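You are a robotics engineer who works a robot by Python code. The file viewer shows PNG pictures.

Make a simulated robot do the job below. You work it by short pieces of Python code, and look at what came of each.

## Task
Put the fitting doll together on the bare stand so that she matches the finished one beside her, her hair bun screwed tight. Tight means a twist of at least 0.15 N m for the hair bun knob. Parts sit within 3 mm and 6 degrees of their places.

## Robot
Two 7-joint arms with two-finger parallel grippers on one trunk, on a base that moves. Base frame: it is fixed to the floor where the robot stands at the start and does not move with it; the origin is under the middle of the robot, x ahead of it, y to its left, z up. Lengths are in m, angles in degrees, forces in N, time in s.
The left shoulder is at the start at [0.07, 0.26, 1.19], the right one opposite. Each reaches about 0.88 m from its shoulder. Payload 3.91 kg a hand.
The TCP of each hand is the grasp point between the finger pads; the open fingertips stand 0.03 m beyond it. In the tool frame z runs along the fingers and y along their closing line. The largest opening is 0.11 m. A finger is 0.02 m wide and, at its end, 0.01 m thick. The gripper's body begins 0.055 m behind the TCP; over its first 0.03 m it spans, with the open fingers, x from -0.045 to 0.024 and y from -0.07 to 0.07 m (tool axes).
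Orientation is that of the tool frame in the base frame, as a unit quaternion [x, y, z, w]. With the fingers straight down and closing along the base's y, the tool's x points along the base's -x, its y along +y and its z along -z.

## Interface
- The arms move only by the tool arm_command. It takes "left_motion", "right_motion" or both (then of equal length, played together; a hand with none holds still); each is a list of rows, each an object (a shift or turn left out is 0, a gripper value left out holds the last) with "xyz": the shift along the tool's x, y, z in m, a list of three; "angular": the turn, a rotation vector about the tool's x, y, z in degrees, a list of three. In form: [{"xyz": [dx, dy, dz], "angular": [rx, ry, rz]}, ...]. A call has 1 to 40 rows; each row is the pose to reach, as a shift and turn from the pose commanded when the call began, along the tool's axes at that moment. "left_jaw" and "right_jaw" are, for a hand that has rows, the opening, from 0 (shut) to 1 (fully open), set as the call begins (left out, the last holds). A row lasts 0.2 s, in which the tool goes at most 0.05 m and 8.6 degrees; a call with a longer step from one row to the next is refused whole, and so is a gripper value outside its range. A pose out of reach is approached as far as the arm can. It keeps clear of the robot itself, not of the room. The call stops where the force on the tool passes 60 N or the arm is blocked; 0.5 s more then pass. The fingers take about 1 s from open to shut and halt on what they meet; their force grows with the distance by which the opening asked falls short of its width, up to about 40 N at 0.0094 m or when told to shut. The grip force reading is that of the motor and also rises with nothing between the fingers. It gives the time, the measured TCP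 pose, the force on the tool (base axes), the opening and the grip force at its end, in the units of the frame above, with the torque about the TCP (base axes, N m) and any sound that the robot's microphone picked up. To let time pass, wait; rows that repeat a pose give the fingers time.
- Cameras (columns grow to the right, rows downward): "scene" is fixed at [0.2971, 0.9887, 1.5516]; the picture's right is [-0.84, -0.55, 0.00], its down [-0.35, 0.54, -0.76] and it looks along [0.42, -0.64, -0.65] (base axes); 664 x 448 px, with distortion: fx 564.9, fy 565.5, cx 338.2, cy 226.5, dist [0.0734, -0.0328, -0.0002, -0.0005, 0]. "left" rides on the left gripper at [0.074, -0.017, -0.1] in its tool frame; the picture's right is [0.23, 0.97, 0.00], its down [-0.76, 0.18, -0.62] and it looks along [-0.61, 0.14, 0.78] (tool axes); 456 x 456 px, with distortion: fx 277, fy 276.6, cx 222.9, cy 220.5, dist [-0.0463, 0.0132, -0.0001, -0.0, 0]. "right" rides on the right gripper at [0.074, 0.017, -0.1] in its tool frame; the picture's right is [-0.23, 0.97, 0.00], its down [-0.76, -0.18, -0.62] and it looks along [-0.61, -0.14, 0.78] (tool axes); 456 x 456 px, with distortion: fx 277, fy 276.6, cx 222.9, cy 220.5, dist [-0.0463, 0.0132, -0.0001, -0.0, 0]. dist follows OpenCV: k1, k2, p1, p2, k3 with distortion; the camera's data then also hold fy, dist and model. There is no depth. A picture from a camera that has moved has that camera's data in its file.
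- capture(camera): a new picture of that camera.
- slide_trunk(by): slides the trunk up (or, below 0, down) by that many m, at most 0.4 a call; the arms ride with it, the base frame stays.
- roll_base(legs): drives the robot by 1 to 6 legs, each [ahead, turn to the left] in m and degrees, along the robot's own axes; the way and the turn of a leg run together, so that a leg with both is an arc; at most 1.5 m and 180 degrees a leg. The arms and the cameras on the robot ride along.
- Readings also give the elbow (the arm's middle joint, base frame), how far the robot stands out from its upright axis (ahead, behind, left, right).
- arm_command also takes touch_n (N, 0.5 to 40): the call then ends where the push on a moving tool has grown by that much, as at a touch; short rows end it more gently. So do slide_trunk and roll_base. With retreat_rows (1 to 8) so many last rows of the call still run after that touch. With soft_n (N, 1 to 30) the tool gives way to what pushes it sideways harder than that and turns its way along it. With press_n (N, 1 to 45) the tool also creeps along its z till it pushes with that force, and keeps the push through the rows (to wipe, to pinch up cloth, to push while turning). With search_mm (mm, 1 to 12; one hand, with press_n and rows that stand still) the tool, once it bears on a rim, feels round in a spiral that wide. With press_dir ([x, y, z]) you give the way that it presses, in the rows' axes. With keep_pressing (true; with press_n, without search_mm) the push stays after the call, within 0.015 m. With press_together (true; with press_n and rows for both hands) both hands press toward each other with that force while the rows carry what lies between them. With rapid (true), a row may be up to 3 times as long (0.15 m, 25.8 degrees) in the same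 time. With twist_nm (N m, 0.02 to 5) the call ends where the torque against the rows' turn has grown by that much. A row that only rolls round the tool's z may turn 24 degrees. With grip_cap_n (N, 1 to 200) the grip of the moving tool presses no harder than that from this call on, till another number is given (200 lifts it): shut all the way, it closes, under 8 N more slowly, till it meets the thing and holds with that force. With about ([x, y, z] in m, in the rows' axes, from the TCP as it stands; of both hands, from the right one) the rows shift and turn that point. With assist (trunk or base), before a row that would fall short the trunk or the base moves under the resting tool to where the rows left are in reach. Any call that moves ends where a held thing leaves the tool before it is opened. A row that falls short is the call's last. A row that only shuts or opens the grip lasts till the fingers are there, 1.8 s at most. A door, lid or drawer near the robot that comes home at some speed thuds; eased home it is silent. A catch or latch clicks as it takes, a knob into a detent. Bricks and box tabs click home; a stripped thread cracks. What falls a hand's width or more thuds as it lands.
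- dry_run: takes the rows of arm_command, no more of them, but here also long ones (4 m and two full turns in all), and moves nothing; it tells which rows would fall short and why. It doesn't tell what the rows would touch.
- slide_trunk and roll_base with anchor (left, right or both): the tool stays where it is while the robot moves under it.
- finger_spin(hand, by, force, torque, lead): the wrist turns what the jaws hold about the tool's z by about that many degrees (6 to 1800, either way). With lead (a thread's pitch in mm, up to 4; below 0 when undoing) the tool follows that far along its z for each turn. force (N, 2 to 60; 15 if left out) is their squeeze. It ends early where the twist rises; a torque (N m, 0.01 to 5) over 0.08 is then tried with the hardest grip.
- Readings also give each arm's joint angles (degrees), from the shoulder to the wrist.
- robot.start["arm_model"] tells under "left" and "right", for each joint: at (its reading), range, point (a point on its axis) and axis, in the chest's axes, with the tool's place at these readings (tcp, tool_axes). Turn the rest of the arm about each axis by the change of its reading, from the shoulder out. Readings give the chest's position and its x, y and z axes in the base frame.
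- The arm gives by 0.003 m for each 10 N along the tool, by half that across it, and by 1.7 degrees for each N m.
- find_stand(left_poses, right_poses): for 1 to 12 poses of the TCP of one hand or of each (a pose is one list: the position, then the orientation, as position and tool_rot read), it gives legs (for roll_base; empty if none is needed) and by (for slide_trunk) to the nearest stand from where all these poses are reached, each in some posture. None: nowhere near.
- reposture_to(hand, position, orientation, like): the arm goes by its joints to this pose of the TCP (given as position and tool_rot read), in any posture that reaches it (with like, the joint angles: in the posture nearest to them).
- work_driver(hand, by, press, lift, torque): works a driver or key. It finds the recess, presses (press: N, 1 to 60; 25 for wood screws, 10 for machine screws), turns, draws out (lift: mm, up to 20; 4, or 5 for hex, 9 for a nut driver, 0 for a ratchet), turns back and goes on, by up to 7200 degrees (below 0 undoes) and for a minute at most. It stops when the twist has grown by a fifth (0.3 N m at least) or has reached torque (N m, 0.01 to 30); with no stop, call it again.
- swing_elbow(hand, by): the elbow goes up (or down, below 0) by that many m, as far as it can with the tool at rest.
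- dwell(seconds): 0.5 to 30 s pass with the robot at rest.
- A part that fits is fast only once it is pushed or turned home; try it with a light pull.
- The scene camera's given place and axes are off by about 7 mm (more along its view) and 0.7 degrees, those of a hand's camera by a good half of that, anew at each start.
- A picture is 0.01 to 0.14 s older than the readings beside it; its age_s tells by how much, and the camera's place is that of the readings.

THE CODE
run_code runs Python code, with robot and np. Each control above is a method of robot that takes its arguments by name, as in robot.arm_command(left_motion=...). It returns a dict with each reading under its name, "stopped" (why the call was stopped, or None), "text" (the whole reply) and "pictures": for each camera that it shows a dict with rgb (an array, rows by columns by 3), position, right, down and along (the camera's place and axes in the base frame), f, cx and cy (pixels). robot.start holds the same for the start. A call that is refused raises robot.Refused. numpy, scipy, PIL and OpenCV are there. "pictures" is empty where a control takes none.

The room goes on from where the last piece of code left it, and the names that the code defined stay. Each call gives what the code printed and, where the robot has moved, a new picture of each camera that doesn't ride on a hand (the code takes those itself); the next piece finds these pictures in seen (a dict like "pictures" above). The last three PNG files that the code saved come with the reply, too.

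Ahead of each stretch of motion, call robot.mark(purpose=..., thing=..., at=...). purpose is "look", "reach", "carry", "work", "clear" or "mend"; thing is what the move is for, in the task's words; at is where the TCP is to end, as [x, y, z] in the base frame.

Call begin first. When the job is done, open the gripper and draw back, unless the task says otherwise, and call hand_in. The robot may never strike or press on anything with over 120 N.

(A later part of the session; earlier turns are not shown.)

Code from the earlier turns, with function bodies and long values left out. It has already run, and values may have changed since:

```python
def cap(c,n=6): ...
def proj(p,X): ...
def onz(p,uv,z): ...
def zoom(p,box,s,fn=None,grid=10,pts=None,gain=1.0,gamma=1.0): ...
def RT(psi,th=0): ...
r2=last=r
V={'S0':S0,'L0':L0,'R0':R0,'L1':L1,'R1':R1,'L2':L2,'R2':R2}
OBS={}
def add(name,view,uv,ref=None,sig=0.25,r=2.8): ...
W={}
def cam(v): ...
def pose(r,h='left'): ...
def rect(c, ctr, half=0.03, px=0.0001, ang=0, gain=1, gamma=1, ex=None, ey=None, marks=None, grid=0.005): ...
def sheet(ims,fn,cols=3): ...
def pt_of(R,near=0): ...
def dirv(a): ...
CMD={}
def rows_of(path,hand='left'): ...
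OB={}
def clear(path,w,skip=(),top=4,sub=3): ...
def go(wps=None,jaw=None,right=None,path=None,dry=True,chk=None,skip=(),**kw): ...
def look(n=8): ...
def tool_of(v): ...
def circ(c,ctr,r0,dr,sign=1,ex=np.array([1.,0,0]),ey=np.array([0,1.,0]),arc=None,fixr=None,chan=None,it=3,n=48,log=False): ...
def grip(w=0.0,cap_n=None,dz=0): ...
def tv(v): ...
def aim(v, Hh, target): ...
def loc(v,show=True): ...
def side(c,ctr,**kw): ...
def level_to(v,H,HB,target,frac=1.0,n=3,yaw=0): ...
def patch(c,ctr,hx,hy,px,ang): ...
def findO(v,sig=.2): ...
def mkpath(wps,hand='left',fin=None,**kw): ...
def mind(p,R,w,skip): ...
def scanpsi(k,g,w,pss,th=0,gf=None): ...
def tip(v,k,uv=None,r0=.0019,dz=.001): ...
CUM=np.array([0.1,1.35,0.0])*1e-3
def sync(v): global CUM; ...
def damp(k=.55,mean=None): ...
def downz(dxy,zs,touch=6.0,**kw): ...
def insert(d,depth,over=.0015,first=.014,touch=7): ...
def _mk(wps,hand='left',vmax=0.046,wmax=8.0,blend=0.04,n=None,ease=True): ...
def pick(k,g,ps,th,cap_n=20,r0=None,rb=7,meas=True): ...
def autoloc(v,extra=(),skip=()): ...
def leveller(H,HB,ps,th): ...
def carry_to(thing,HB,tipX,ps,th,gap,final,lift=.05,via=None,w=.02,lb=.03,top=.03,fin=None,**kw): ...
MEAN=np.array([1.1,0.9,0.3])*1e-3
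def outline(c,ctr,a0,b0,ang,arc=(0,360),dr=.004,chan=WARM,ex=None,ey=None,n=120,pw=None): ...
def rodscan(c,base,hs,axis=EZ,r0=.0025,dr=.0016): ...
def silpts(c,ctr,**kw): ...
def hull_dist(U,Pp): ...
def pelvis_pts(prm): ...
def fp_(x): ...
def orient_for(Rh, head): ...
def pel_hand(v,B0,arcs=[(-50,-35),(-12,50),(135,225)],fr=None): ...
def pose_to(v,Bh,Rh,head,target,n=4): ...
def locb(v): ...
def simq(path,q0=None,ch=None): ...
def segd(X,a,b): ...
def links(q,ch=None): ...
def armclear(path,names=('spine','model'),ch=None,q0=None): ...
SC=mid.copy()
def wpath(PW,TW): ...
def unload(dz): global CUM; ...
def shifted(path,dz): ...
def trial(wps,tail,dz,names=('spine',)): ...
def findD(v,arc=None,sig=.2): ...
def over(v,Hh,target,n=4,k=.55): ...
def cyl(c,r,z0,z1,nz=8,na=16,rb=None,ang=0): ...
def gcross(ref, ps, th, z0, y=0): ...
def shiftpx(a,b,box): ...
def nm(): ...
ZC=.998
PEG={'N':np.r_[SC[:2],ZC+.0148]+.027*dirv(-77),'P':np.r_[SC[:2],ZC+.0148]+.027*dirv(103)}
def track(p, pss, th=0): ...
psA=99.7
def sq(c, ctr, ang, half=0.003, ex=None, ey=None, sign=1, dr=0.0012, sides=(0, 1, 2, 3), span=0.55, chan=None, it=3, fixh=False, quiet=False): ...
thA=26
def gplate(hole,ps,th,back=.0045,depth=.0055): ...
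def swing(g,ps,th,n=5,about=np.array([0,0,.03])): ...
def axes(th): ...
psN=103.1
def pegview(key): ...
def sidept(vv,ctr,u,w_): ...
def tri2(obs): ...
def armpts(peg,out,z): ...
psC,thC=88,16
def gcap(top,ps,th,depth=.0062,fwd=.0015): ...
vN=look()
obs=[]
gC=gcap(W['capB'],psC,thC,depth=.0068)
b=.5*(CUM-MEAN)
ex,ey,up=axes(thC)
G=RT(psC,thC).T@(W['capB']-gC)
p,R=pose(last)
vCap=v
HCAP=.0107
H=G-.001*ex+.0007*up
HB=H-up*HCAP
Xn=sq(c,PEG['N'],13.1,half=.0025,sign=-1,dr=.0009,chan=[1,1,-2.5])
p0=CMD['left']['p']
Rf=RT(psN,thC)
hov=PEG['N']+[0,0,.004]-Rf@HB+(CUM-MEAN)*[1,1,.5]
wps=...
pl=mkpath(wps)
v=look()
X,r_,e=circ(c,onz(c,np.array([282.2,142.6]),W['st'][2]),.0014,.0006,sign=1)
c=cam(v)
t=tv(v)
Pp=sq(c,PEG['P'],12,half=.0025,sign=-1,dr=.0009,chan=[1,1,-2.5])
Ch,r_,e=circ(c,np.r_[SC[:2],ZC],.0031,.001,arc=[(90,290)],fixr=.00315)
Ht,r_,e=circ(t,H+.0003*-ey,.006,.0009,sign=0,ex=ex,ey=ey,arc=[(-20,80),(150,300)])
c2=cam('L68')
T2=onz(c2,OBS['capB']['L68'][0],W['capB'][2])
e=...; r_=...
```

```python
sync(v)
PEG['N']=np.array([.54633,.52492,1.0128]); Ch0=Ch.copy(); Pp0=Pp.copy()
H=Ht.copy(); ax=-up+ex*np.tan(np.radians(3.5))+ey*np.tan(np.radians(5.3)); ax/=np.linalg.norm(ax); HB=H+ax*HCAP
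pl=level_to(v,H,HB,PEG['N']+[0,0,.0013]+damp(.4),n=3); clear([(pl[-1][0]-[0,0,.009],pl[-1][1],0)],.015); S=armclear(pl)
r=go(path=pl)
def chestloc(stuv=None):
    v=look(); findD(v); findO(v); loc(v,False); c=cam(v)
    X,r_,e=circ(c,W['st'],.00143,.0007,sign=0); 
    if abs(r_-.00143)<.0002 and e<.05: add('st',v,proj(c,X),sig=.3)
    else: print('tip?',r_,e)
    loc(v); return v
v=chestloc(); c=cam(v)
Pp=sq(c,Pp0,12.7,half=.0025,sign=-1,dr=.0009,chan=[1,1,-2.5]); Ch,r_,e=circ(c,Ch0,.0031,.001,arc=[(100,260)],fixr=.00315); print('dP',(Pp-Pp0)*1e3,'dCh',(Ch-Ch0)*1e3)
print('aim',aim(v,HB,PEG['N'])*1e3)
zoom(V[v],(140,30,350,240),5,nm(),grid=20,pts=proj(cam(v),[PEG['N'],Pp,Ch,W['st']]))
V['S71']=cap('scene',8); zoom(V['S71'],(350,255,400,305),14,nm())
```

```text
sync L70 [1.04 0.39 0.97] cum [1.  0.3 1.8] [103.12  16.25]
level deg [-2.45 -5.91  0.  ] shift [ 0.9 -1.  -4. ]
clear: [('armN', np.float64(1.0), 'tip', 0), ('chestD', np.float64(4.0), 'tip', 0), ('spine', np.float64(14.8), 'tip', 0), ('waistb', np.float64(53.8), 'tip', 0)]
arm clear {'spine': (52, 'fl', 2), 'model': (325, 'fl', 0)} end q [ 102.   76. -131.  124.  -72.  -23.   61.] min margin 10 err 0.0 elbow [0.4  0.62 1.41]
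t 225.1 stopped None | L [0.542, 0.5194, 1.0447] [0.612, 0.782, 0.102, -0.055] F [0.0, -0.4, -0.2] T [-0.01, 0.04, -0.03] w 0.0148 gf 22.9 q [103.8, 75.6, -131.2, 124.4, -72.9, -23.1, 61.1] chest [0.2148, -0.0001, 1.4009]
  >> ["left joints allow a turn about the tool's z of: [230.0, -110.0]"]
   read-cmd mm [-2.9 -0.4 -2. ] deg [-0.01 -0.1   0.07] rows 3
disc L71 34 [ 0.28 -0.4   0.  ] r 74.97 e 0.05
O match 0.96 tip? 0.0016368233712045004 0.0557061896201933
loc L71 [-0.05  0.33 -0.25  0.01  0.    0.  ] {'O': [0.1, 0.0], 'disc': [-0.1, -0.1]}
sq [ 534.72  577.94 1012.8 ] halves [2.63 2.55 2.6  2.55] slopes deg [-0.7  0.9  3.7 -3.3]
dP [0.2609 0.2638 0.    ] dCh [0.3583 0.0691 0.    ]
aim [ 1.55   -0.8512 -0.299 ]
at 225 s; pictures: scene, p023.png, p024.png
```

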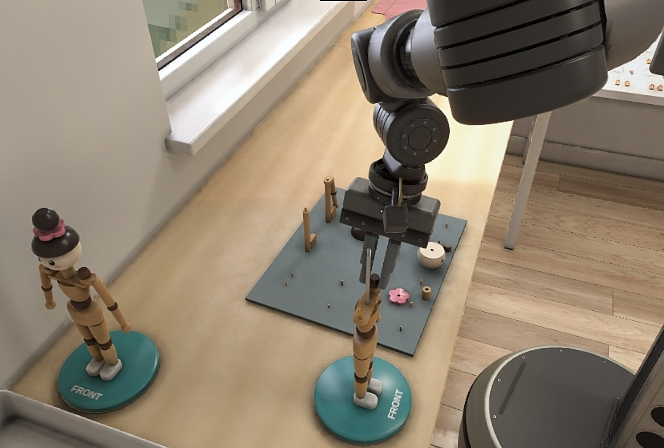

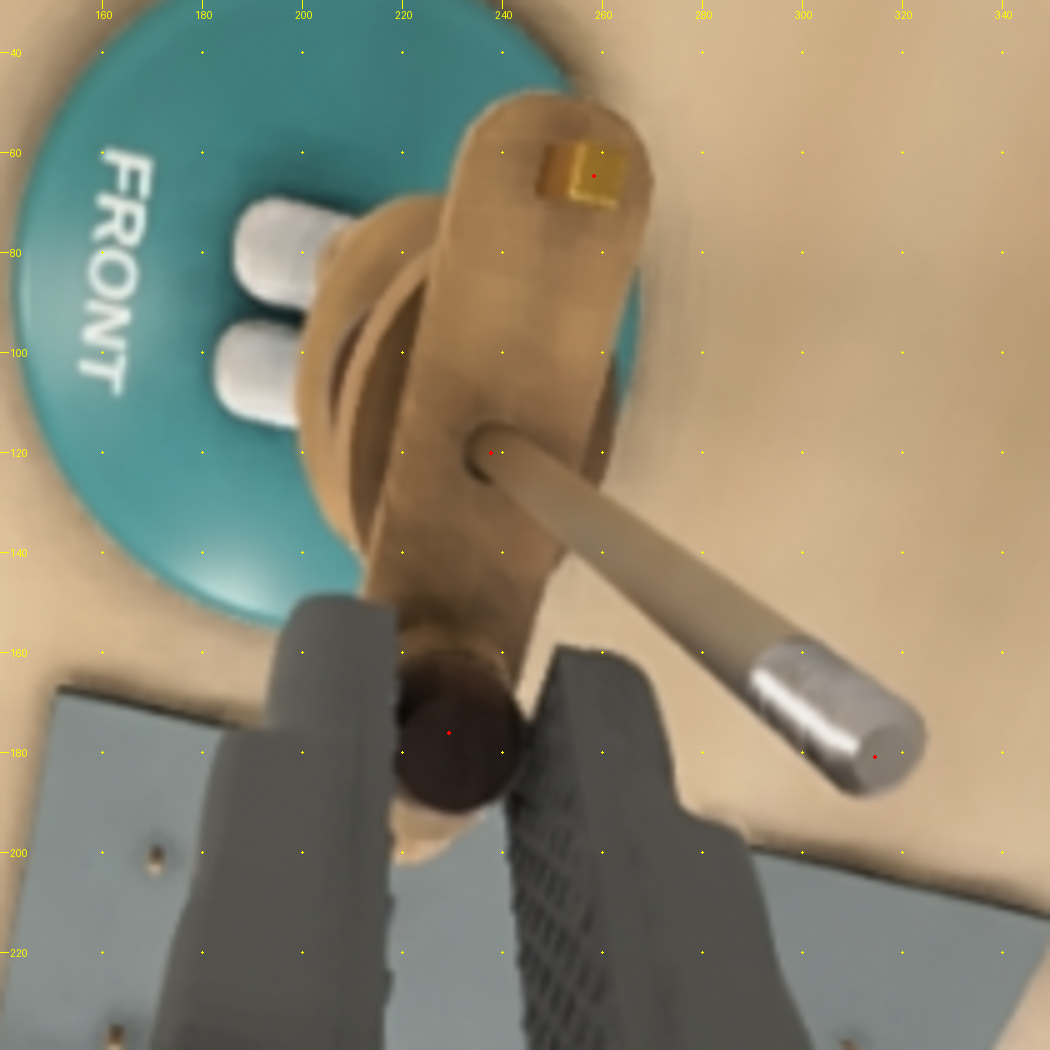

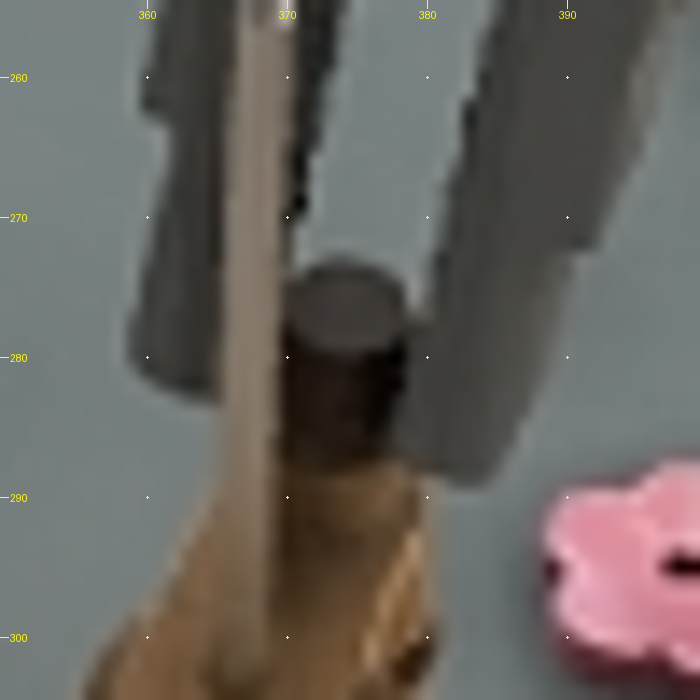

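```python
W['Ch']=Ch0.copy(); W['Pp']=Pp0.copy()
def chestloc(v=None,arc=(100,260),far='Pp',yaw=12.7):
    v=v or look(); findD(v); findO(v); loc(v,False); c=cam(v)
    if far:
        X=sq(c,W[far],yaw,half=.0025,sign=-1,dr=.0009,chan=[1,1,-2.5],quiet=True); add(far,v,proj(c,X),sig=.25)
    X,r_,e=circ(c,W['Ch'],.0031,.001,arc=[arc],fixr=.00315); add('Ch',v,proj(c,X),sig=.3); loc(v,False); c=cam(v)
    X,r_,e=circ(c,W['st'],.00143,.0005,sign=0,fixr=.00143)
    if e<.06 and np.linalg.norm(X-W['st'])<.0008: add('st',v,proj(c,X),sig=.5)
    else: print('tip?',X-W['st'],e)
    loc(v); return v
chestloc(v); sync(v); d=aim(v,HB,PEG['N']+[0,0,.001]); print('aim',d*1e3,'damp',damp()*1e3)
c_=CMD['left']; r=go(path=[(c_['p']+d+damp(.55),c_['R'],c_['psi'])],dry=False)
v=chestloc(); sync(v); print('aim',aim(v,HB,PEG['N'])*1e3)
```

```text
disc L71 33 [0.2 0.  0. ] r 74.93 e 0.05
O match 0.96 tip? [-0. -0.  0.] 0.06317604993829179
loc L71 [-0.21  0.15 -0.88  0.03 -0.01 -0.  ] {'O': [0.2, 0.0], 'disc': [-0.0, -0.1], 'Pp': [-0.0, 0.1], 'Ch': [-0.1, -0.1]}
sync L71 [-1.67  1.11 -1.61] cum [-0.6  1.4  0.2] [103.29  12.3 ]
aim [ 1.6832 -0.7106  1.3333] damp [-0.9569  0.2658  0.    ]
t 225.5 stopped None | L [0.5434, 0.5188, 1.0465] [0.612, 0.782, 0.102, -0.056] F [0.8, 0.0, -0.3] T [-0.01, 0.02, 0.01] w 0.0148 gf 22.9 q [104.0, 75.4, -131.2, 124.5, -73.1, -22.9, 61.3] chest [0.2149, -0.0004, 1.4013]
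  >> ["left joints allow a turn about the tool's z of: [230.0, -110.0]"]
   read-cmd mm [-0.5 -1.6  0. ] deg [ 0.06 -0.01  0.08] rows 1
disc L72 35 [-0.86 -1.64  0.  ] r 74.49 e 0.05
O match 0.96 loc L72 [ 0.56  0.94  1.16  0.09 -0.03  0.01] {'O': [0.2, 0.0], 'st': [0.2, 0.4], 'disc': [0.1, -0.1], 'Pp': [-0.1, -0.1], 'Ch': [-0.2, -0.1]}
sync L72 [ 0.68 -0.48  0.29] cum [0.  0.9 0.5] [103.21  12.32]
aim [ 0.2762  0.2098 -1.2958]
at 226 s; pictures: scene
```

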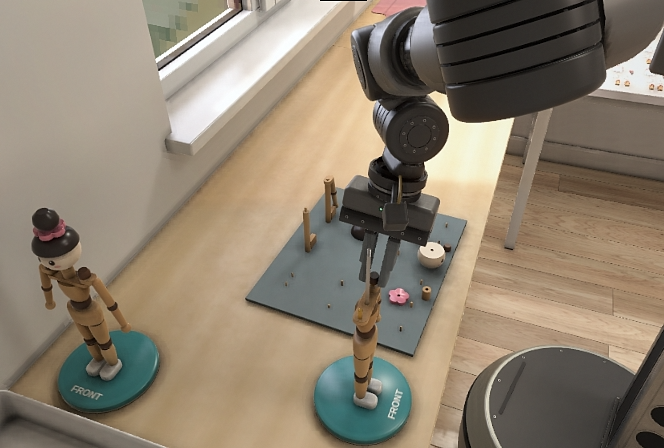

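```python
d=aim(v,HB,PEG['N'])+damp(.25); print(d*1e3)
r=downz(d,[.0006,.0014,.0025,.004,.006,.008,.0092],touch=6)
v=chestloc(); p,R=tool_of(v); print('cap bottom vs peg top',((p+R@HB)-PEG['N'])*1e3)
zoom(V[v],(140,30,350,240),5,nm(),grid=20,pts=proj(cam(v),[PEG['N'],Pp,Ch,W['st']]))
V['S73']=cap('scene',8); zoom(V['S73'],(350,260,400,330),12,nm())
```

```text
[ 0.0106  0.2094 -1.2958]
t 227.4 stopped None | L [0.5444, 0.5178, 1.039] [0.612, 0.782, 0.102, -0.056] F [0.0, 0.5, 0.0] T [0.02, 0.04, 0.01] w 0.0148 gf 23.1 q [102.0, 75.4, -129.8, 124.1, -72.8, -23.5, 61.2] chest [0.2129, 0.0012, 1.398]
  >> ["left joints allow a turn about the tool's z of: [230.0, -110.0]"]
   read-cmd mm [-0.2 -2.4  1.4] deg [ 0.06 -0.01  0.08] rows 7
disc L73 33 [ 0.48 -0.39  0.  ] r 74.64 e 0.05
O match 0.96 tip? [-0.0003  0.0001  0.    ] 0.07088438396667768
loc L73 [-0.63  0.45 -0.12 -0.01 -0.02  0.01] {'O': [0.1, 0.0], 'disc': [0.0, 0.0], 'Pp': [-0.3, -0.2], 'Ch': [0.4, 0.2]}
cap bottom vs peg top [-0.4754 -0.6092 -7.1672]
at 227 s; pictures: scene, p025.png, p026.png
```

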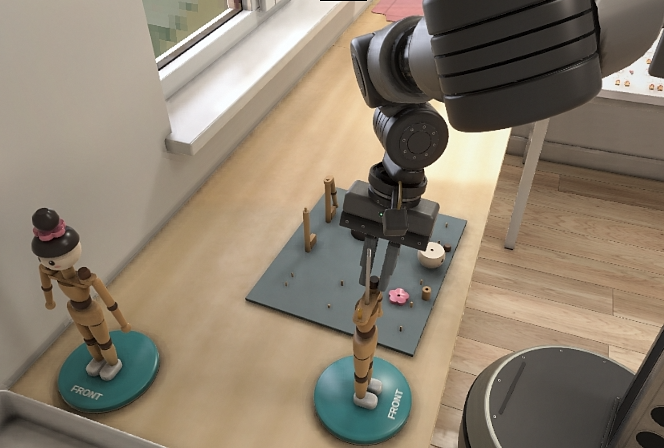

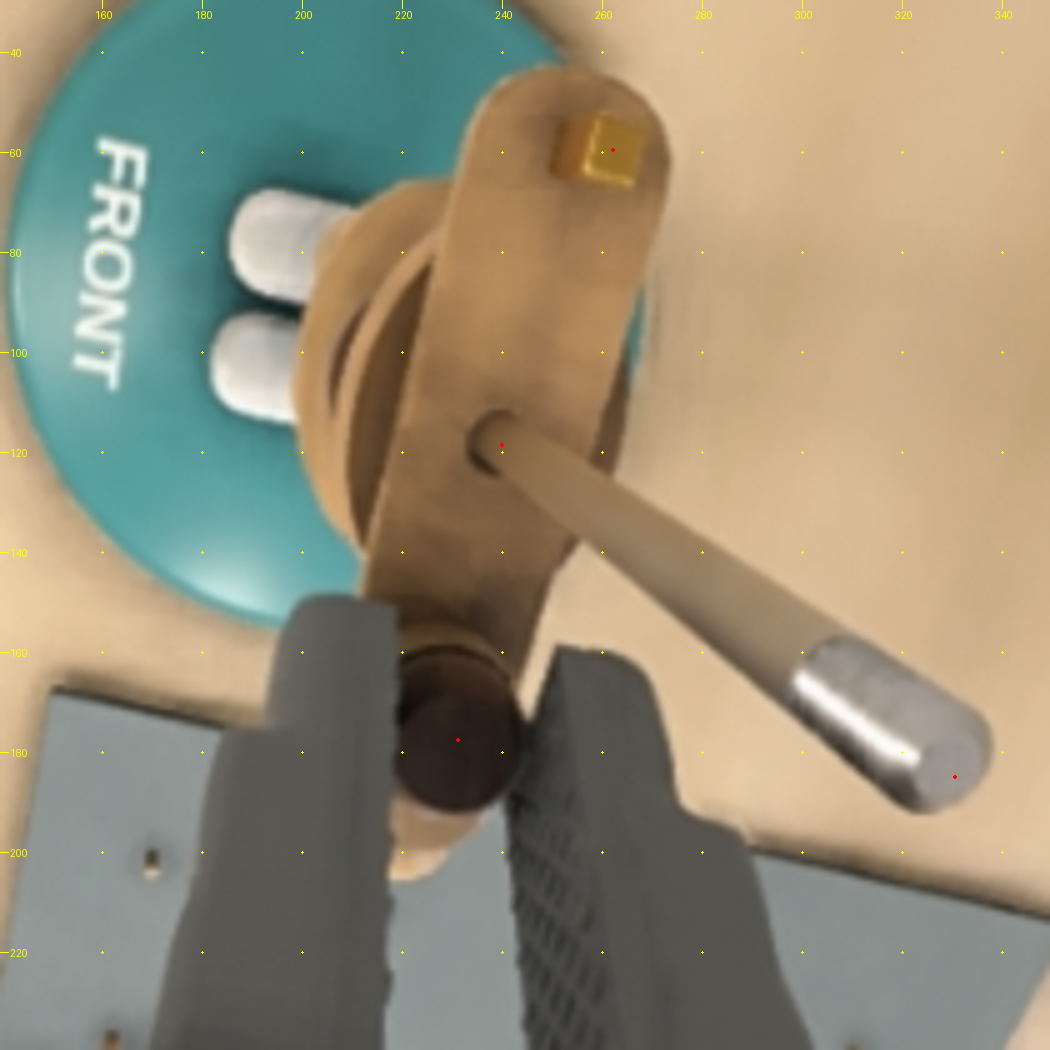

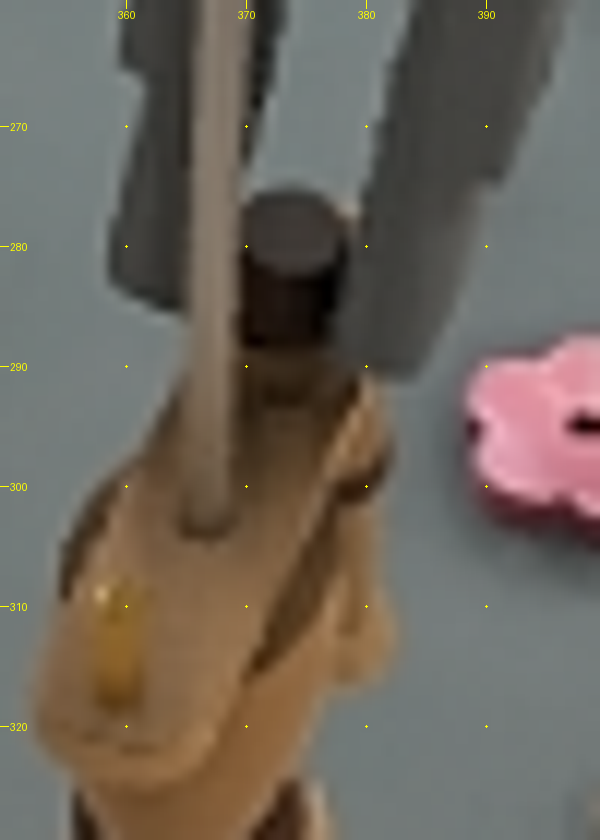

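```python
sync(v)
robot.mark(purpose='work',thing='shoulder cap',at=(CMD['left']['p']-[0,0,.001]).tolist())
r=downz([.0003,.0003],[.001,.002,.003,.004,.005,.006],touch=15); print(r['text'])
v=chestloc(); p,R=tool_of(v); print('cap bottom vs peg top',((p+R@HB)-PEG['N'])*1e3)
zoom(V[v],(140,30,350,240),5,nm(),grid=20,pts=proj(cam(v),[PEG['N'],Pp,Ch,W['st']]))
V['S74']=cap('scene',8); zoom(V['S74'],(350,260,400,330),12,nm())
```

```text
sync L73 [-0.23 -0.62  0.73] cum [-0.2  0.3  1.2] [103.28  12.32]
t 228.7 stopped None | L [0.5469, 0.5181, 1.038] [0.612, 0.782, 0.103, -0.055] F [-0.2, 0.4, 13.7] T [0.07, 0.06, 0.0] w 0.0148 gf 23.7 q [101.5, 75.1, -129.7, 123.5, -72.3, -23.6, 60.7] chest [0.2119, -0.0006, 1.3972]
  >> ["left joints allow a turn about the tool's z of: [230.0, -110.0]", 'heard: snap']
   read-cmd mm [ 2.2 -1.8  5.7] deg [ 0.08 -0.17  0.06] rows 6
time_s: 228.7
left_position: [0.5469, 0.5181, 1.038]
left_tool_rot: [0.612, 0.782, 0.103, -0.055]
left_wrist_force: [-0.2, 0.4, 13.7]
left_ft_torque: [0.07, 0.06, 0.0]
left_grip_width: 0.0148
left_gripper_force: 23.7
left_joint angles: [101.5, 75.1, -129.7, 123.5, -72.3, -23.6, 60.7]
left_elbow: [0.4062, 0.6215, 1.4013]
right_position: [0.5794, -0.2219, 1.2815]
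right_tool_rot: [0.26, 0.966, 0.0, 0.0]
right_wrist_force: [0.1, -0.6, -0.6]
right_ft_torque: [-0.02, 0.0, 0.0]
right_grip_width: 0.11
right_gripper_force: 0.1
right_joint angles: [130.4, 35.4, -107.2, 139.8, -69.3, 26.2, -135.7]
right_elbow: [0.5403, -0.4515, 1.5982]
left joints allow a turn about the tool's z of: [230.0, -110.0]
trunk travel left (down, up): [-0.911, 0.029]
robot x, y, heading: [0.2158, 0.0, 0.4]
stands out: [0.414, 0.284, 0.695, 0.53]
chest position: [0.2119, -0.0006, 1.3972]
chest axes: [[1.0, 0.002, 0.0007], [-0.002, 1.0, 0.0011], [-0.0007, -0.0011, 1.0]]
heard: snap
disc L74 33 [ 0.67 -0.38  0.  ] r 74.58 e 0.05
O match 0.96 loc L74 [-0.6   1.42  0.42 -0.14  0.   -0.  ] {'O': [-0.0, 0.2], 'st': [-0.1, -0.1], 'disc': [-0.1, 0.1], 'Pp': [0.8, -0.2], 'Ch': [-0.8, -0.0]}
cap bottom vs peg top [ 1.233  -0.4586 -8.1954]
at 229 s; pictures: scene, p027.png, p028.png
```

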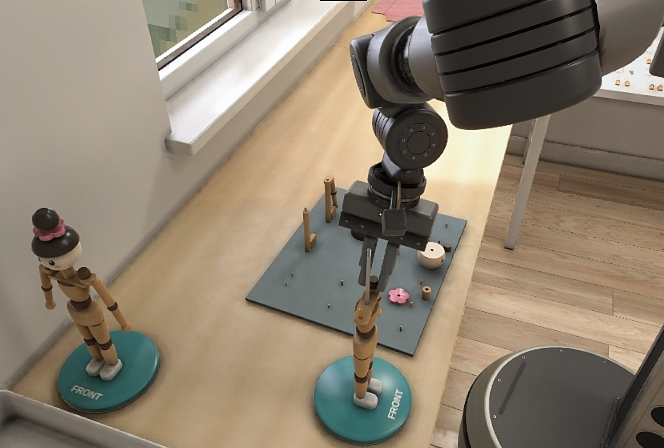

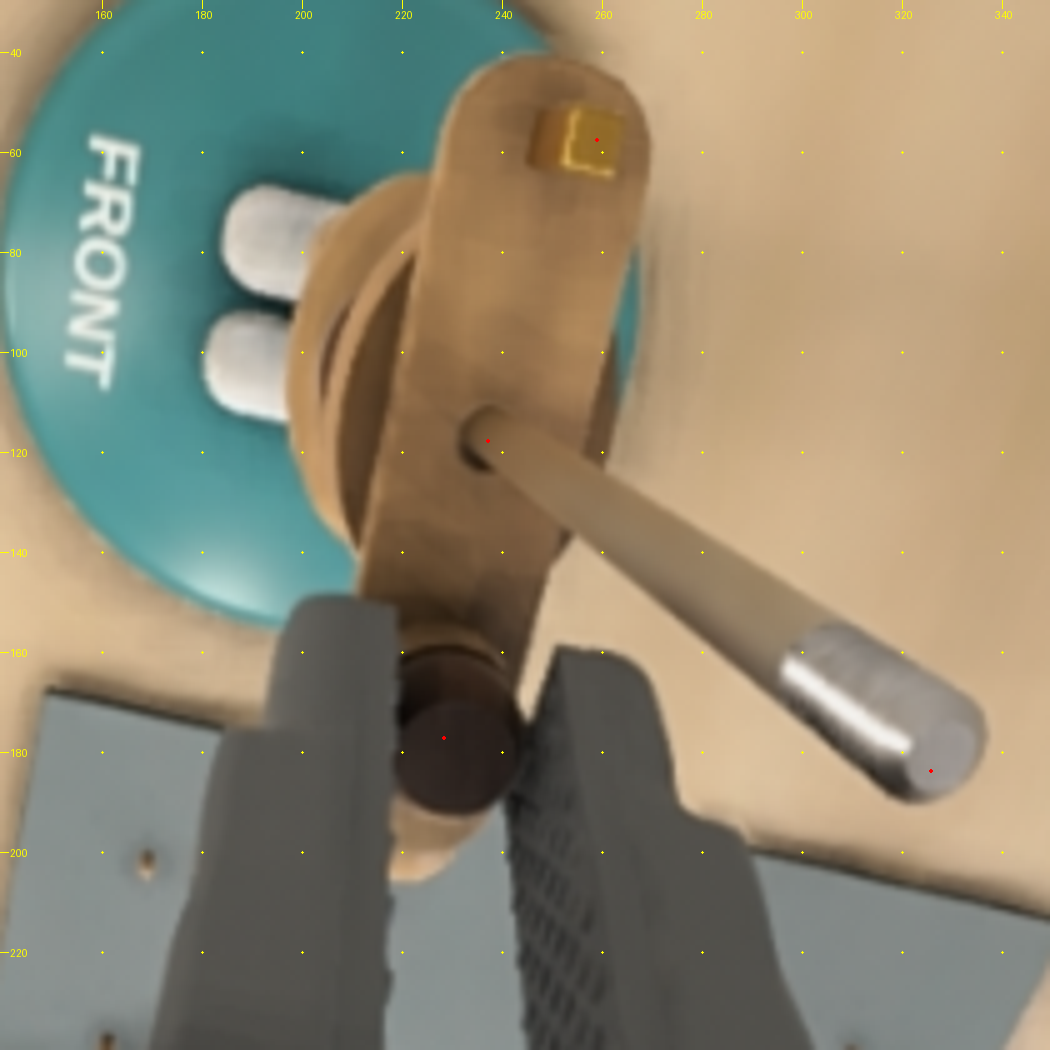

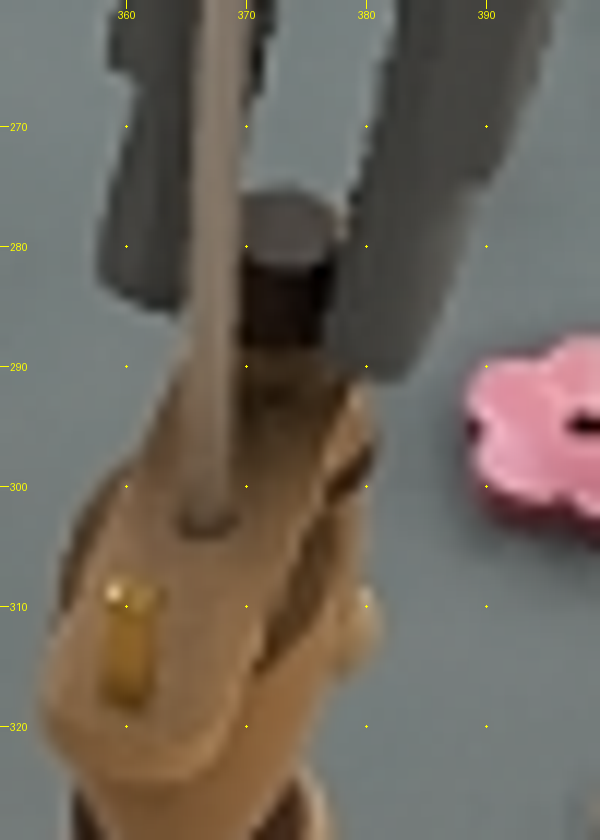

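```python
robot.mark(purpose='clear',thing='shoulder cap',at=(CMD['left']['p']+[0,0,.04]).tolist())
c_=CMD['left']; r=go(path=[(c_['p']+[0,0,.0048],c_['R'],c_['psi'])],dry=False)
r=grip(.026)
def chestyaw(v,far='Pp',arc=(100,260),yaw=12.7):
    OBS.get(far,{}).pop(v,None); OBS['Ch'].pop(v,None); findD(v); findO(v); loc(v,False); c=cam(v)
    X,r_,e=circ(c,W['st'],.00143,.0008,sign=0,fixr=.00143)
    if e<.08: add('st',v,proj(c,X),sig=.5); loc(v,False); c=cam(v)
    P=sq(c,W[far],yaw,half=.0025,sign=-1,dr=.0014,chan=[1,1,-2.5],quiet=True); P=sq(c,P,yaw,half=.0025,sign=-1,dr=.0009,chan=[1,1,-2.5]); C,r_,e=circ(c,W['Ch'],.0031,.001,arc=[arc],fixr=.00315)
    print('hole',np.round((C-W['st'])[:2]*1e3,2),'yaw',np.degrees(np.arctan2(*(P-C)[1::-1])).round(2),'dist',np.linalg.norm((P-C)[:2]).round(5)); return C,P
v=look(); C,P=chestyaw(v)
zoom(V[v],(140,30,350,240),5,nm(),grid=20,pts=proj(cam(v),[P,C,W['st']]))
OB['capN']=cyl(PEG['N'],.0078,1.005,1.016,3,12)
gA=gplate(W['arm2'],psA,thA); p0=CMD['left']['p']; ps0,th0=pt_of(CMD['left']['R'],CMD['left']['psi'])
wps=[(p0+[0,0,.03]+.004*dirv(-77),ps0,th0,.022),(np.r_[.67,.38,1.06],102,18,.1),(gA+[0,0,.06],psA,thA,.05),(gA+[0,0,.006],psA,thA)]
pl=mkpath(wps); clear(pl,.026,top=6); S=armclear(pl+[(gA,RT(psA,thA),psA)]); print(len(pl)); print(robot.dry_run(left_motion=rows_of(pl+[(gA-[0,0,.003],RT(psA,thA),psA)]))['text'])
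```

```text
t 229.2 stopped None | L [0.5448, 0.5197, 1.0366] [0.613, 0.782, 0.102, -0.055] F [-1.2, -0.4, 5.0] T [-0.05, 0.05, 0.02] w 0.0148 gf 23.2 q [101.6, 75.3, -129.5, 123.8, -72.6, -23.4, 60.8] chest [0.2137, 0.0008, 1.3968]
  >> ["left joints allow a turn about the tool's z of: [230.0, -110.0]"]
   read-cmd mm [ 0.1 -0.2 -0.5] deg [-0.01 -0.08 -0.02] rows 1
t 230.4 stopped None | L [0.5449, 0.52, 1.0366] [0.613, 0.782, 0.101, -0.056] F [-0.4, 0.6, -0.6] T [0.01, -0.02, 0.01] w 0.0257 gf 0.1 q [101.6, 75.3, -129.5, 123.7, -72.7, -23.3, 60.8] chest [0.2138, 0.001, 1.397]
  >> ["left joints allow a turn about the tool's z of: [230.0, -110.0]"]
   read-cmd mm [ 0.2  0.1 -0.5] deg [-0.03  0.08 -0.01] rows 1
disc L75 31 [-0.14 -1.06  0.  ] r 74.58 e 0.05
O match 0.96 sq [ 535.13  578.1  1012.8 ] halves [3.23 2.43 3.2  2.43] slopes deg [-0.1  9.6 20.8 -4. ]
hole [ 0.41 -0.12] yaw 101.77 dist 0.02679
clear: [('arm2', np.float64(4.1), 'tip', 14), ('capN', np.float64(6.2), 'tip', 0), ('arm2post', np.float64(7.9), 'tip', 14), ('chestD', np.float64(12.3), 'tip', 0), ('armN', np.float64(13.1), 'tip', 0), ('spine', np.float64(19.1), 'tip', 0)]
arm clear {'spine': (55, 'fl', 0), 'model': (330, 'fl', 2)} end q [  72.  -15. -147.   22.  -67.   34.   61.] min margin 0 err 73.4 elbow [0.62 0.15 1.26]
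15
left hand would fall short: row 13, 14, 15, 16 (row 13: joint 3 at its end (1 is at the shoulder); short by 0.005 m and 0.0 degrees; another posture of the arm reaches the last pose; with assist the robot looks for a place from which the rows are in reach)
at 230 s; pictures: scene, p029.png
```

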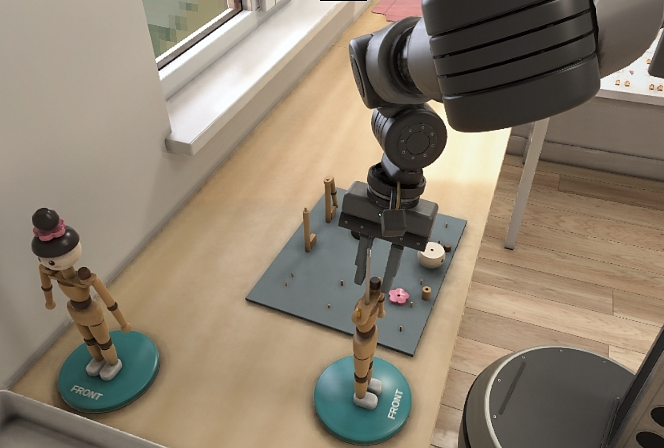

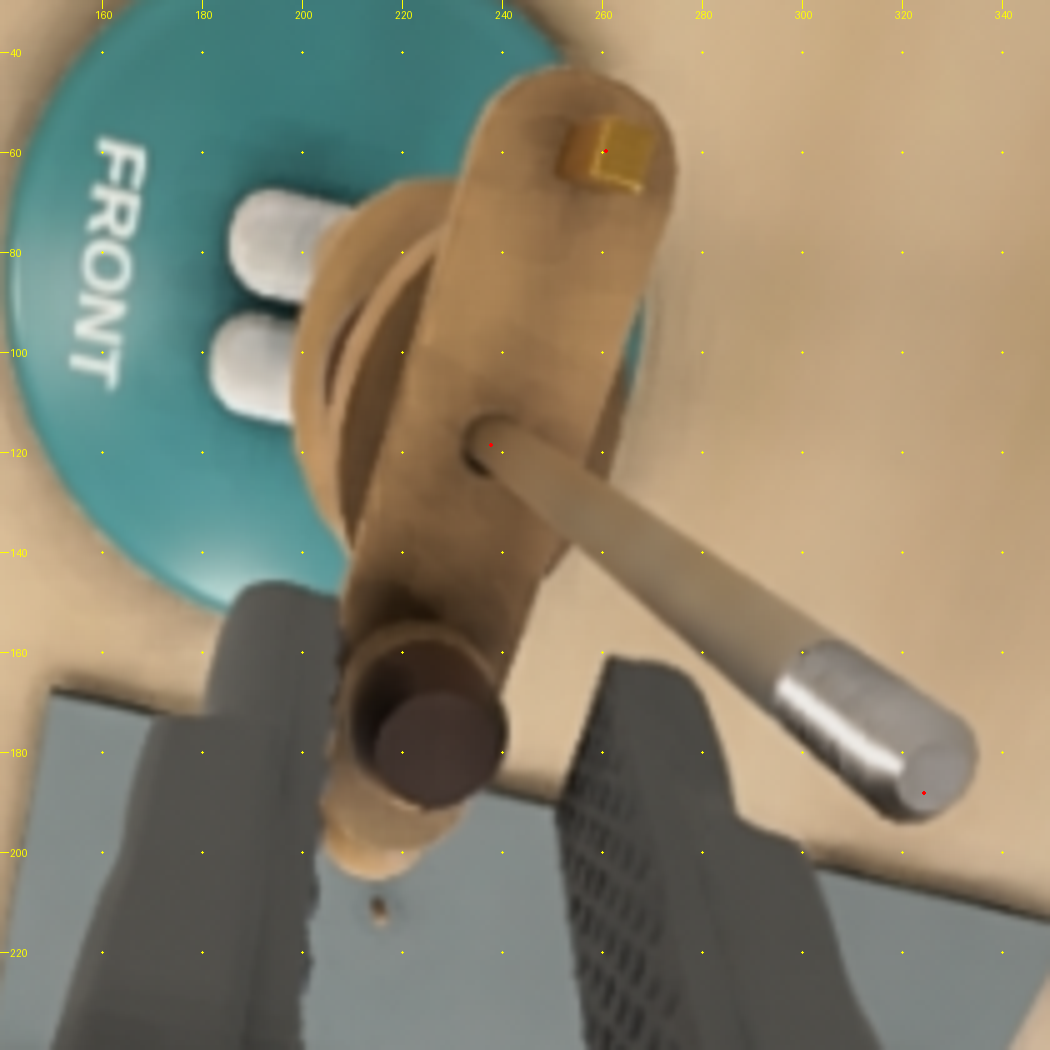

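```python
W['Pp']=np.r_[SC[:2],1.0128]+.027*dirv(98.5); C,P=chestyaw(v,yaw=8.5)
for th_ in(12,16,20):
  for thv in(0,th_):
    gA=gplate(W['arm2'],psA,th_)
    wps=[(p0+[0,0,.03]+.004*dirv(-77),ps0,th0,.022),(np.r_[.67,.38,1.06],102,thv,.1),(gA+[0,0,.06],psA,th_,.05),(gA+[0,0,.006],psA,th_)]
    pl=mkpath(wps); print(th_,thv,end=' '); S=armclear(pl+[(gA,RT(psA,th_),psA)]); print('    ',robot.dry_run(left_motion=rows_of(pl+[(gA-[0,0,.003],RT(psA,th_),psA)]))['text'][:150])
```

```text
disc L75 31 [-0.04 -0.04  0.  ] r 74.59 e 0.05
O match 0.96 sq [ 536.35  578.36 1012.8 ] halves [2.55 2.5  2.55 2.5 ] slopes deg [4.2 2.9 1.6 0.3]
hole [ 0.41 -0.13] yaw 99.12 dist 0.02683
12 0 arm clear {'spine': (55, 'fl', 0), 'model': (320, 'fl', 3)} end q [  78.    3. -127.   45.  -64.   10.   58.] min margin 7 err 0.0 elbow [0.65 0.26 1.3 ]
     every row is in reach
12 12 arm clear {'spine': (55, 'fl', 0), 'model': (328, 'fl', 2)} end q [  79.    3. -128.   46.  -64.   11.   59.] min margin 6 err 0.0 elbow [0.65 0.26 1.3 ]
     every row is in reach
16 0 arm clear {'spine': (55, 'fl', 0), 'model': (320, 'fl', 3)} end q [  77.   -1. -130.   39.  -67.   12.   57.] min margin 7 err 0.0 elbow [0.65 0.23 1.29]
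     every row is in reach
16 16 arm clear {'spine': (55, 'fl', 0), 'model': (329, 'fl', 2)} end q [  77.   -1. -131.   40.  -67.   13.   58.] min margin 5 err 0.0 elbow [0.65 0.23 1.3 ]
     every row is in reach
20 0 arm clear {'spine': (55, 'fl', 0), 'model': (320, 'fl', 3)} end q [  75.   -6. -136.   30.  -70.   16.   55.] min margin 7 err 0.0 elbow [0.64 0.2  1.28]
     every row is in reach
20 20 arm clear {'spine': (55, 'fl', 0), 'model': (330, 'fl', 2)} end q [  75.   -6. -136.   31.  -69.   17.   56.] min margin 5 err 0.0 elbow [0.64 0.2  1.28]
     every row is in reach
at 230 s; pictures: scene
```

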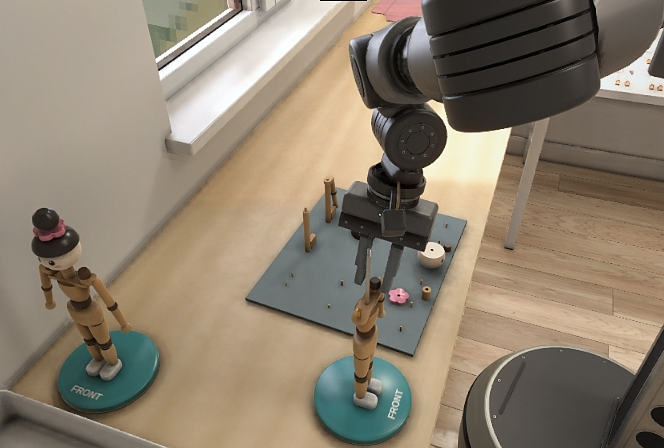

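```python
thA=18; gA=gplate(W['arm2'],psA,thA,depth=.0053); CHY=99.1; Cw=C.copy(); Pw=P.copy()
wps=[(p0+[0,0,.03]+.004*dirv(-77),ps0,th0,.022),(np.r_[.67,.38,1.06],102,14,.1),(gA+[0,0,.06],psA,thA,.05),(gA+[0,0,.008],psA,thA)]
robot.mark(purpose='reach',thing='arm',at=gA.tolist())
r=go(wps,chk=.026)
v=look(); X=sq(cam(v),W['arm2'],9.7,dr=.002); X=sq(cam(v),X,9.7); print((X-W['arm2'])*1e3)
zoom(V[v],(60,0,400,300),4,nm(),grid=20,pts=proj(cam(v),[W['arm2'],W['arm1'],W['hair']]))
sheet([rect(cam(v),W['arm2'],half=.025,px=.00007,ang=9.7)],nm())
V['S76']=cap('scene',8); zoom(V['S76'],(330,240,410,350),8,nm())
```

```text
clear: [('arm2', np.float64(4.1), 'tip', 14), ('capN', np.float64(6.2), 'tip', 0), ('arm2post', np.float64(9.4), 'tip', 14), ('chestD', np.float64(12.2), 'tip', 0)]
t 233.8 stopped None | L [0.823, 0.2152, 0.9271] [0.636, 0.755, 0.102, -0.12] F [0.4, 0.3, 0.0] T [0.05, -0.02, -0.02] w 0.0257 gf 0.0 q [77.9, -2.3, -130.4, 38.3, -69.8, 11.9, 57.1] chest [0.2132, -0.0002, 1.3929]
  >> ["left joints allow a turn about the tool's z of: [240.0, -140.0]"]
   read-cmd mm [-0.2 -0.3 -0.8] deg [ 0.14 -0.06  0.07] rows 15
sq [822.18 229.33 896.67] halves [3.08 3.   3.08 2.98] slopes deg [ 0.9  0.3 -1.1 -0.1]
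sq [822.18 229.31 896.67] halves [3.08 2.98 3.08 3.  ] slopes deg [ 0.9  0.3 -0.9  0.2]
[1.2547 0.2271 0.    ]
at 234 s; pictures: scene, p030.png, p031.png, p032.png
```

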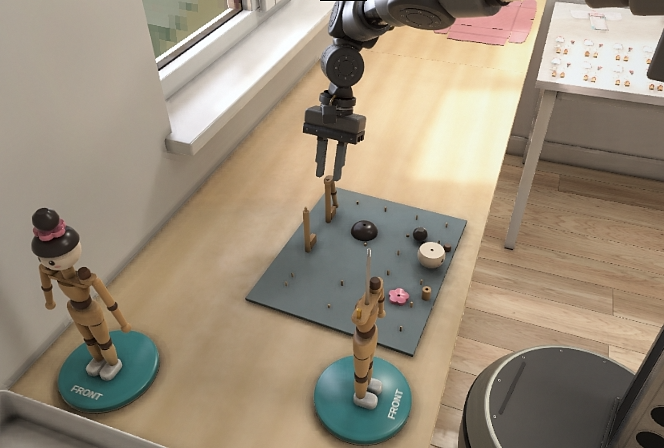

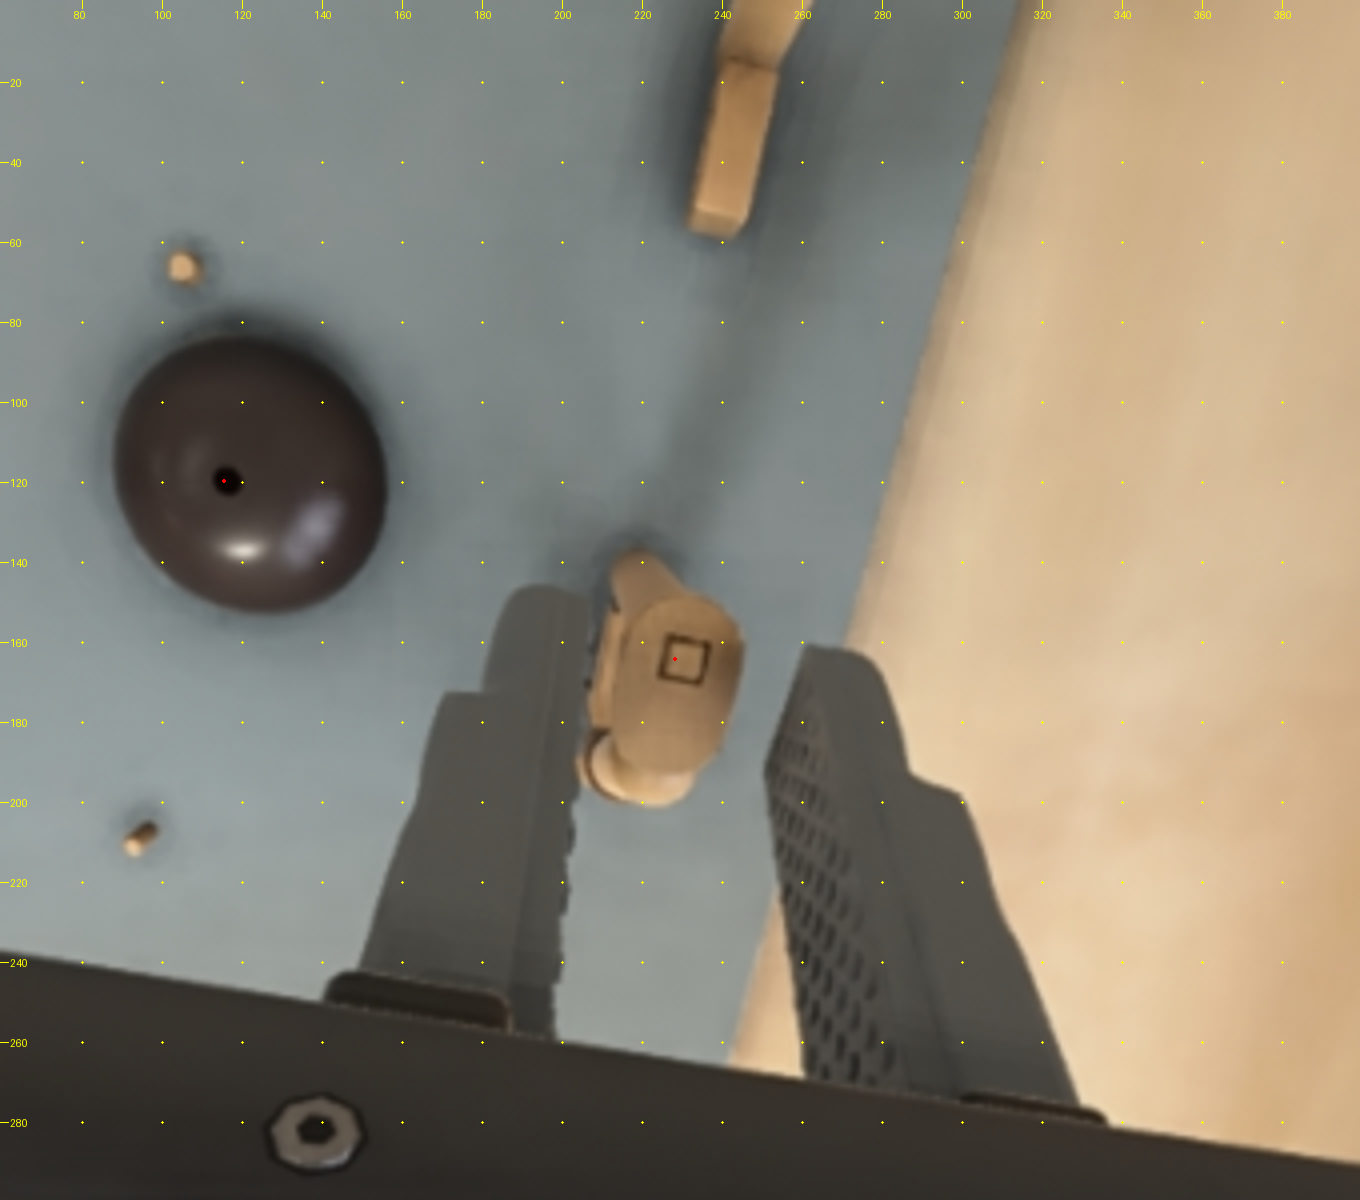

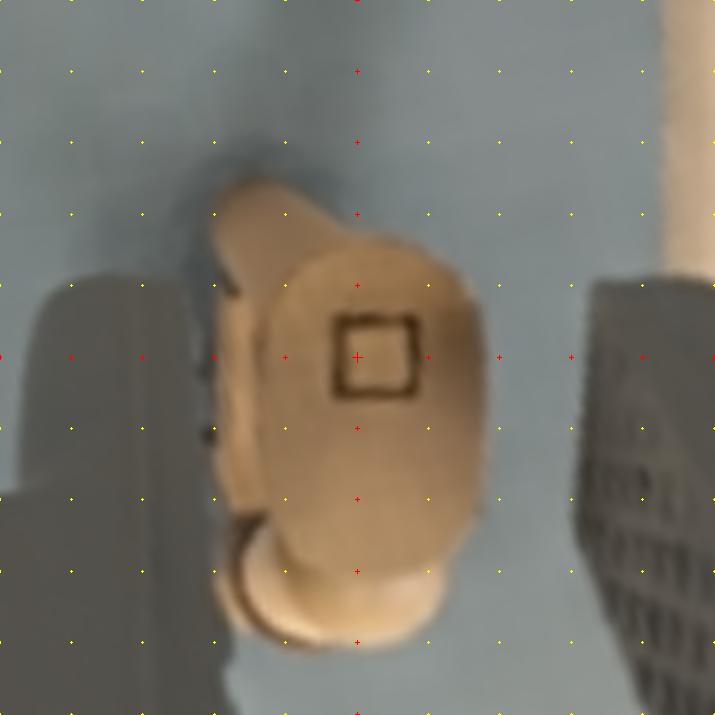

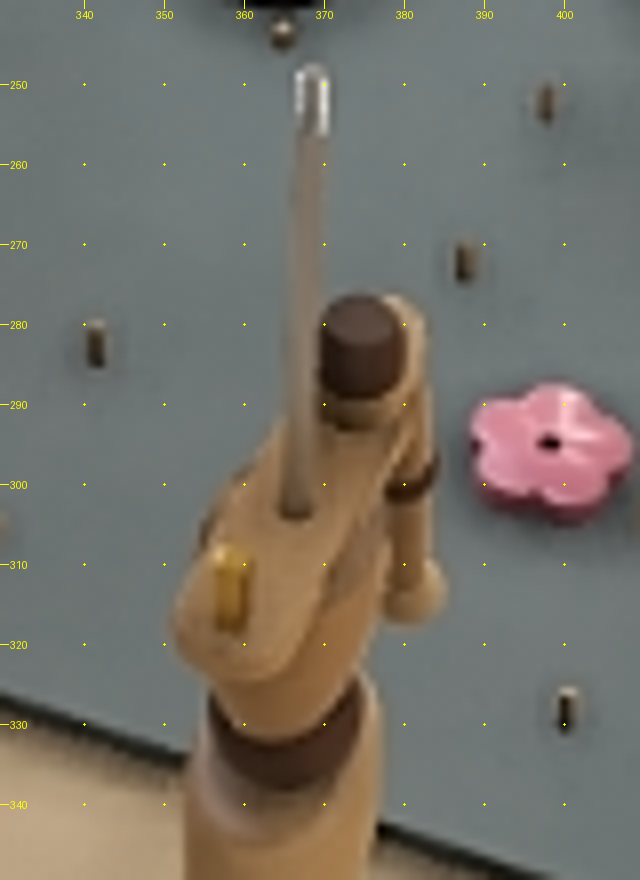

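```python
uvA=proj(cam(v),X); add('hair',v,proj(cam(v),W['hair'])+[1,0],ref=-1,sig=.25,r=5); loc(v); W['arm2']=onz(cam(v),uvA,W['arm2'][2]); add('arm2',v,uvA,sig=.3); sync(v); print(W['arm2'])
gA=gplate(W['arm2'],psA,thA,depth=.0053); b=.5*(CUM-MEAN); print('b',b*1e3)
r=go([(gA+b,psA,thA)],vmax=.012,dry=False)
r=grip(0,25)
v=look(); t=tv(v); ex,ey,up=axes(thA)
add('hair',v,proj(cam(v),W['hair']),ref=-1,sig=.25,r=5); loc(v); sync(v)
p,R=tool_of(v); G=R.T@(W['arm2']-p); G0=RT(psA,thA).T@(W['arm2']-gA); print('G',G*1e3,'planned',G0*1e3)
H=sq(t,(G+G0)/2,0,ex=ex,ey=ey); vA=v
sheet([rect(t,H,half=.02,px=.00005,ex=-ey,ey=ex,gain=1.6)],nm())
```

```text
loc L76 [-0.52 -0.19  0.15 -0.    0.01 -0.  ] {'hair': [-0.0, 0.0]}
sync L76 [ 0.66  1.   -0.16] cum [0.5 1.3 1.1] [99.67 18.08]
[0.8217 0.2291 0.8967]
b [-0.3184  0.1911  0.3823]
t 234.8 stopped None | L [0.8238, 0.2138, 0.919] [0.636, 0.756, 0.101, -0.119] F [-0.1, 0.8, 0.5] T [0.03, -0.02, -0.01] w 0.0257 gf 0.0 q [76.7, -3.5, -131.5, 35.2, -69.2, 13.1, 56.2] chest [0.2131, 0.0, 1.392]
  >> ["left joints allow a turn about the tool's z of: [240.0, -140.0]"]
   read-cmd mm [ 0.1 -1.9 -1.3] deg [-0.03 -0.08  0.14] rows 3
t 235.8 stopped None | L [0.8238, 0.2135, 0.9187] [0.635, 0.756, 0.101, -0.12] F [-0.8, -0.6, 0.0] T [0.0, 0.03, 0.04] w 0.0151 gf 26.1 q [76.6, -3.6, -131.7, 34.8, -69.2, 13.4, 56.0] chest [0.213, -0.0001, 1.392]
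  >> ["left joints allow a turn about the tool's z of: [240.0, -140.0]"]
   read-cmd mm [ 0.1 -2.2 -1.6] deg [ 0.06 -0.01  0.24] rows 1
loc L77 [ 0.85  0.1  -0.2   0.   -0.01  0.  ] {'hair': [0.1, 0.0]}
sync L77 [ 0.31 -0.38 -1.08] cum [ 0.8  0.9 -0. ] [99.87 18.09]
G [ 6.2621  0.0391 25.756 ] planned [ 5.9175  0.     26.35  ]
sq [ 6.16  0.06 26.08] halves [3.08 3.05 3.1  3.08] slopes deg [ 0.5 -1.6 -2.1  3. ]
at 236 s; pictures: scene, p033.png
```

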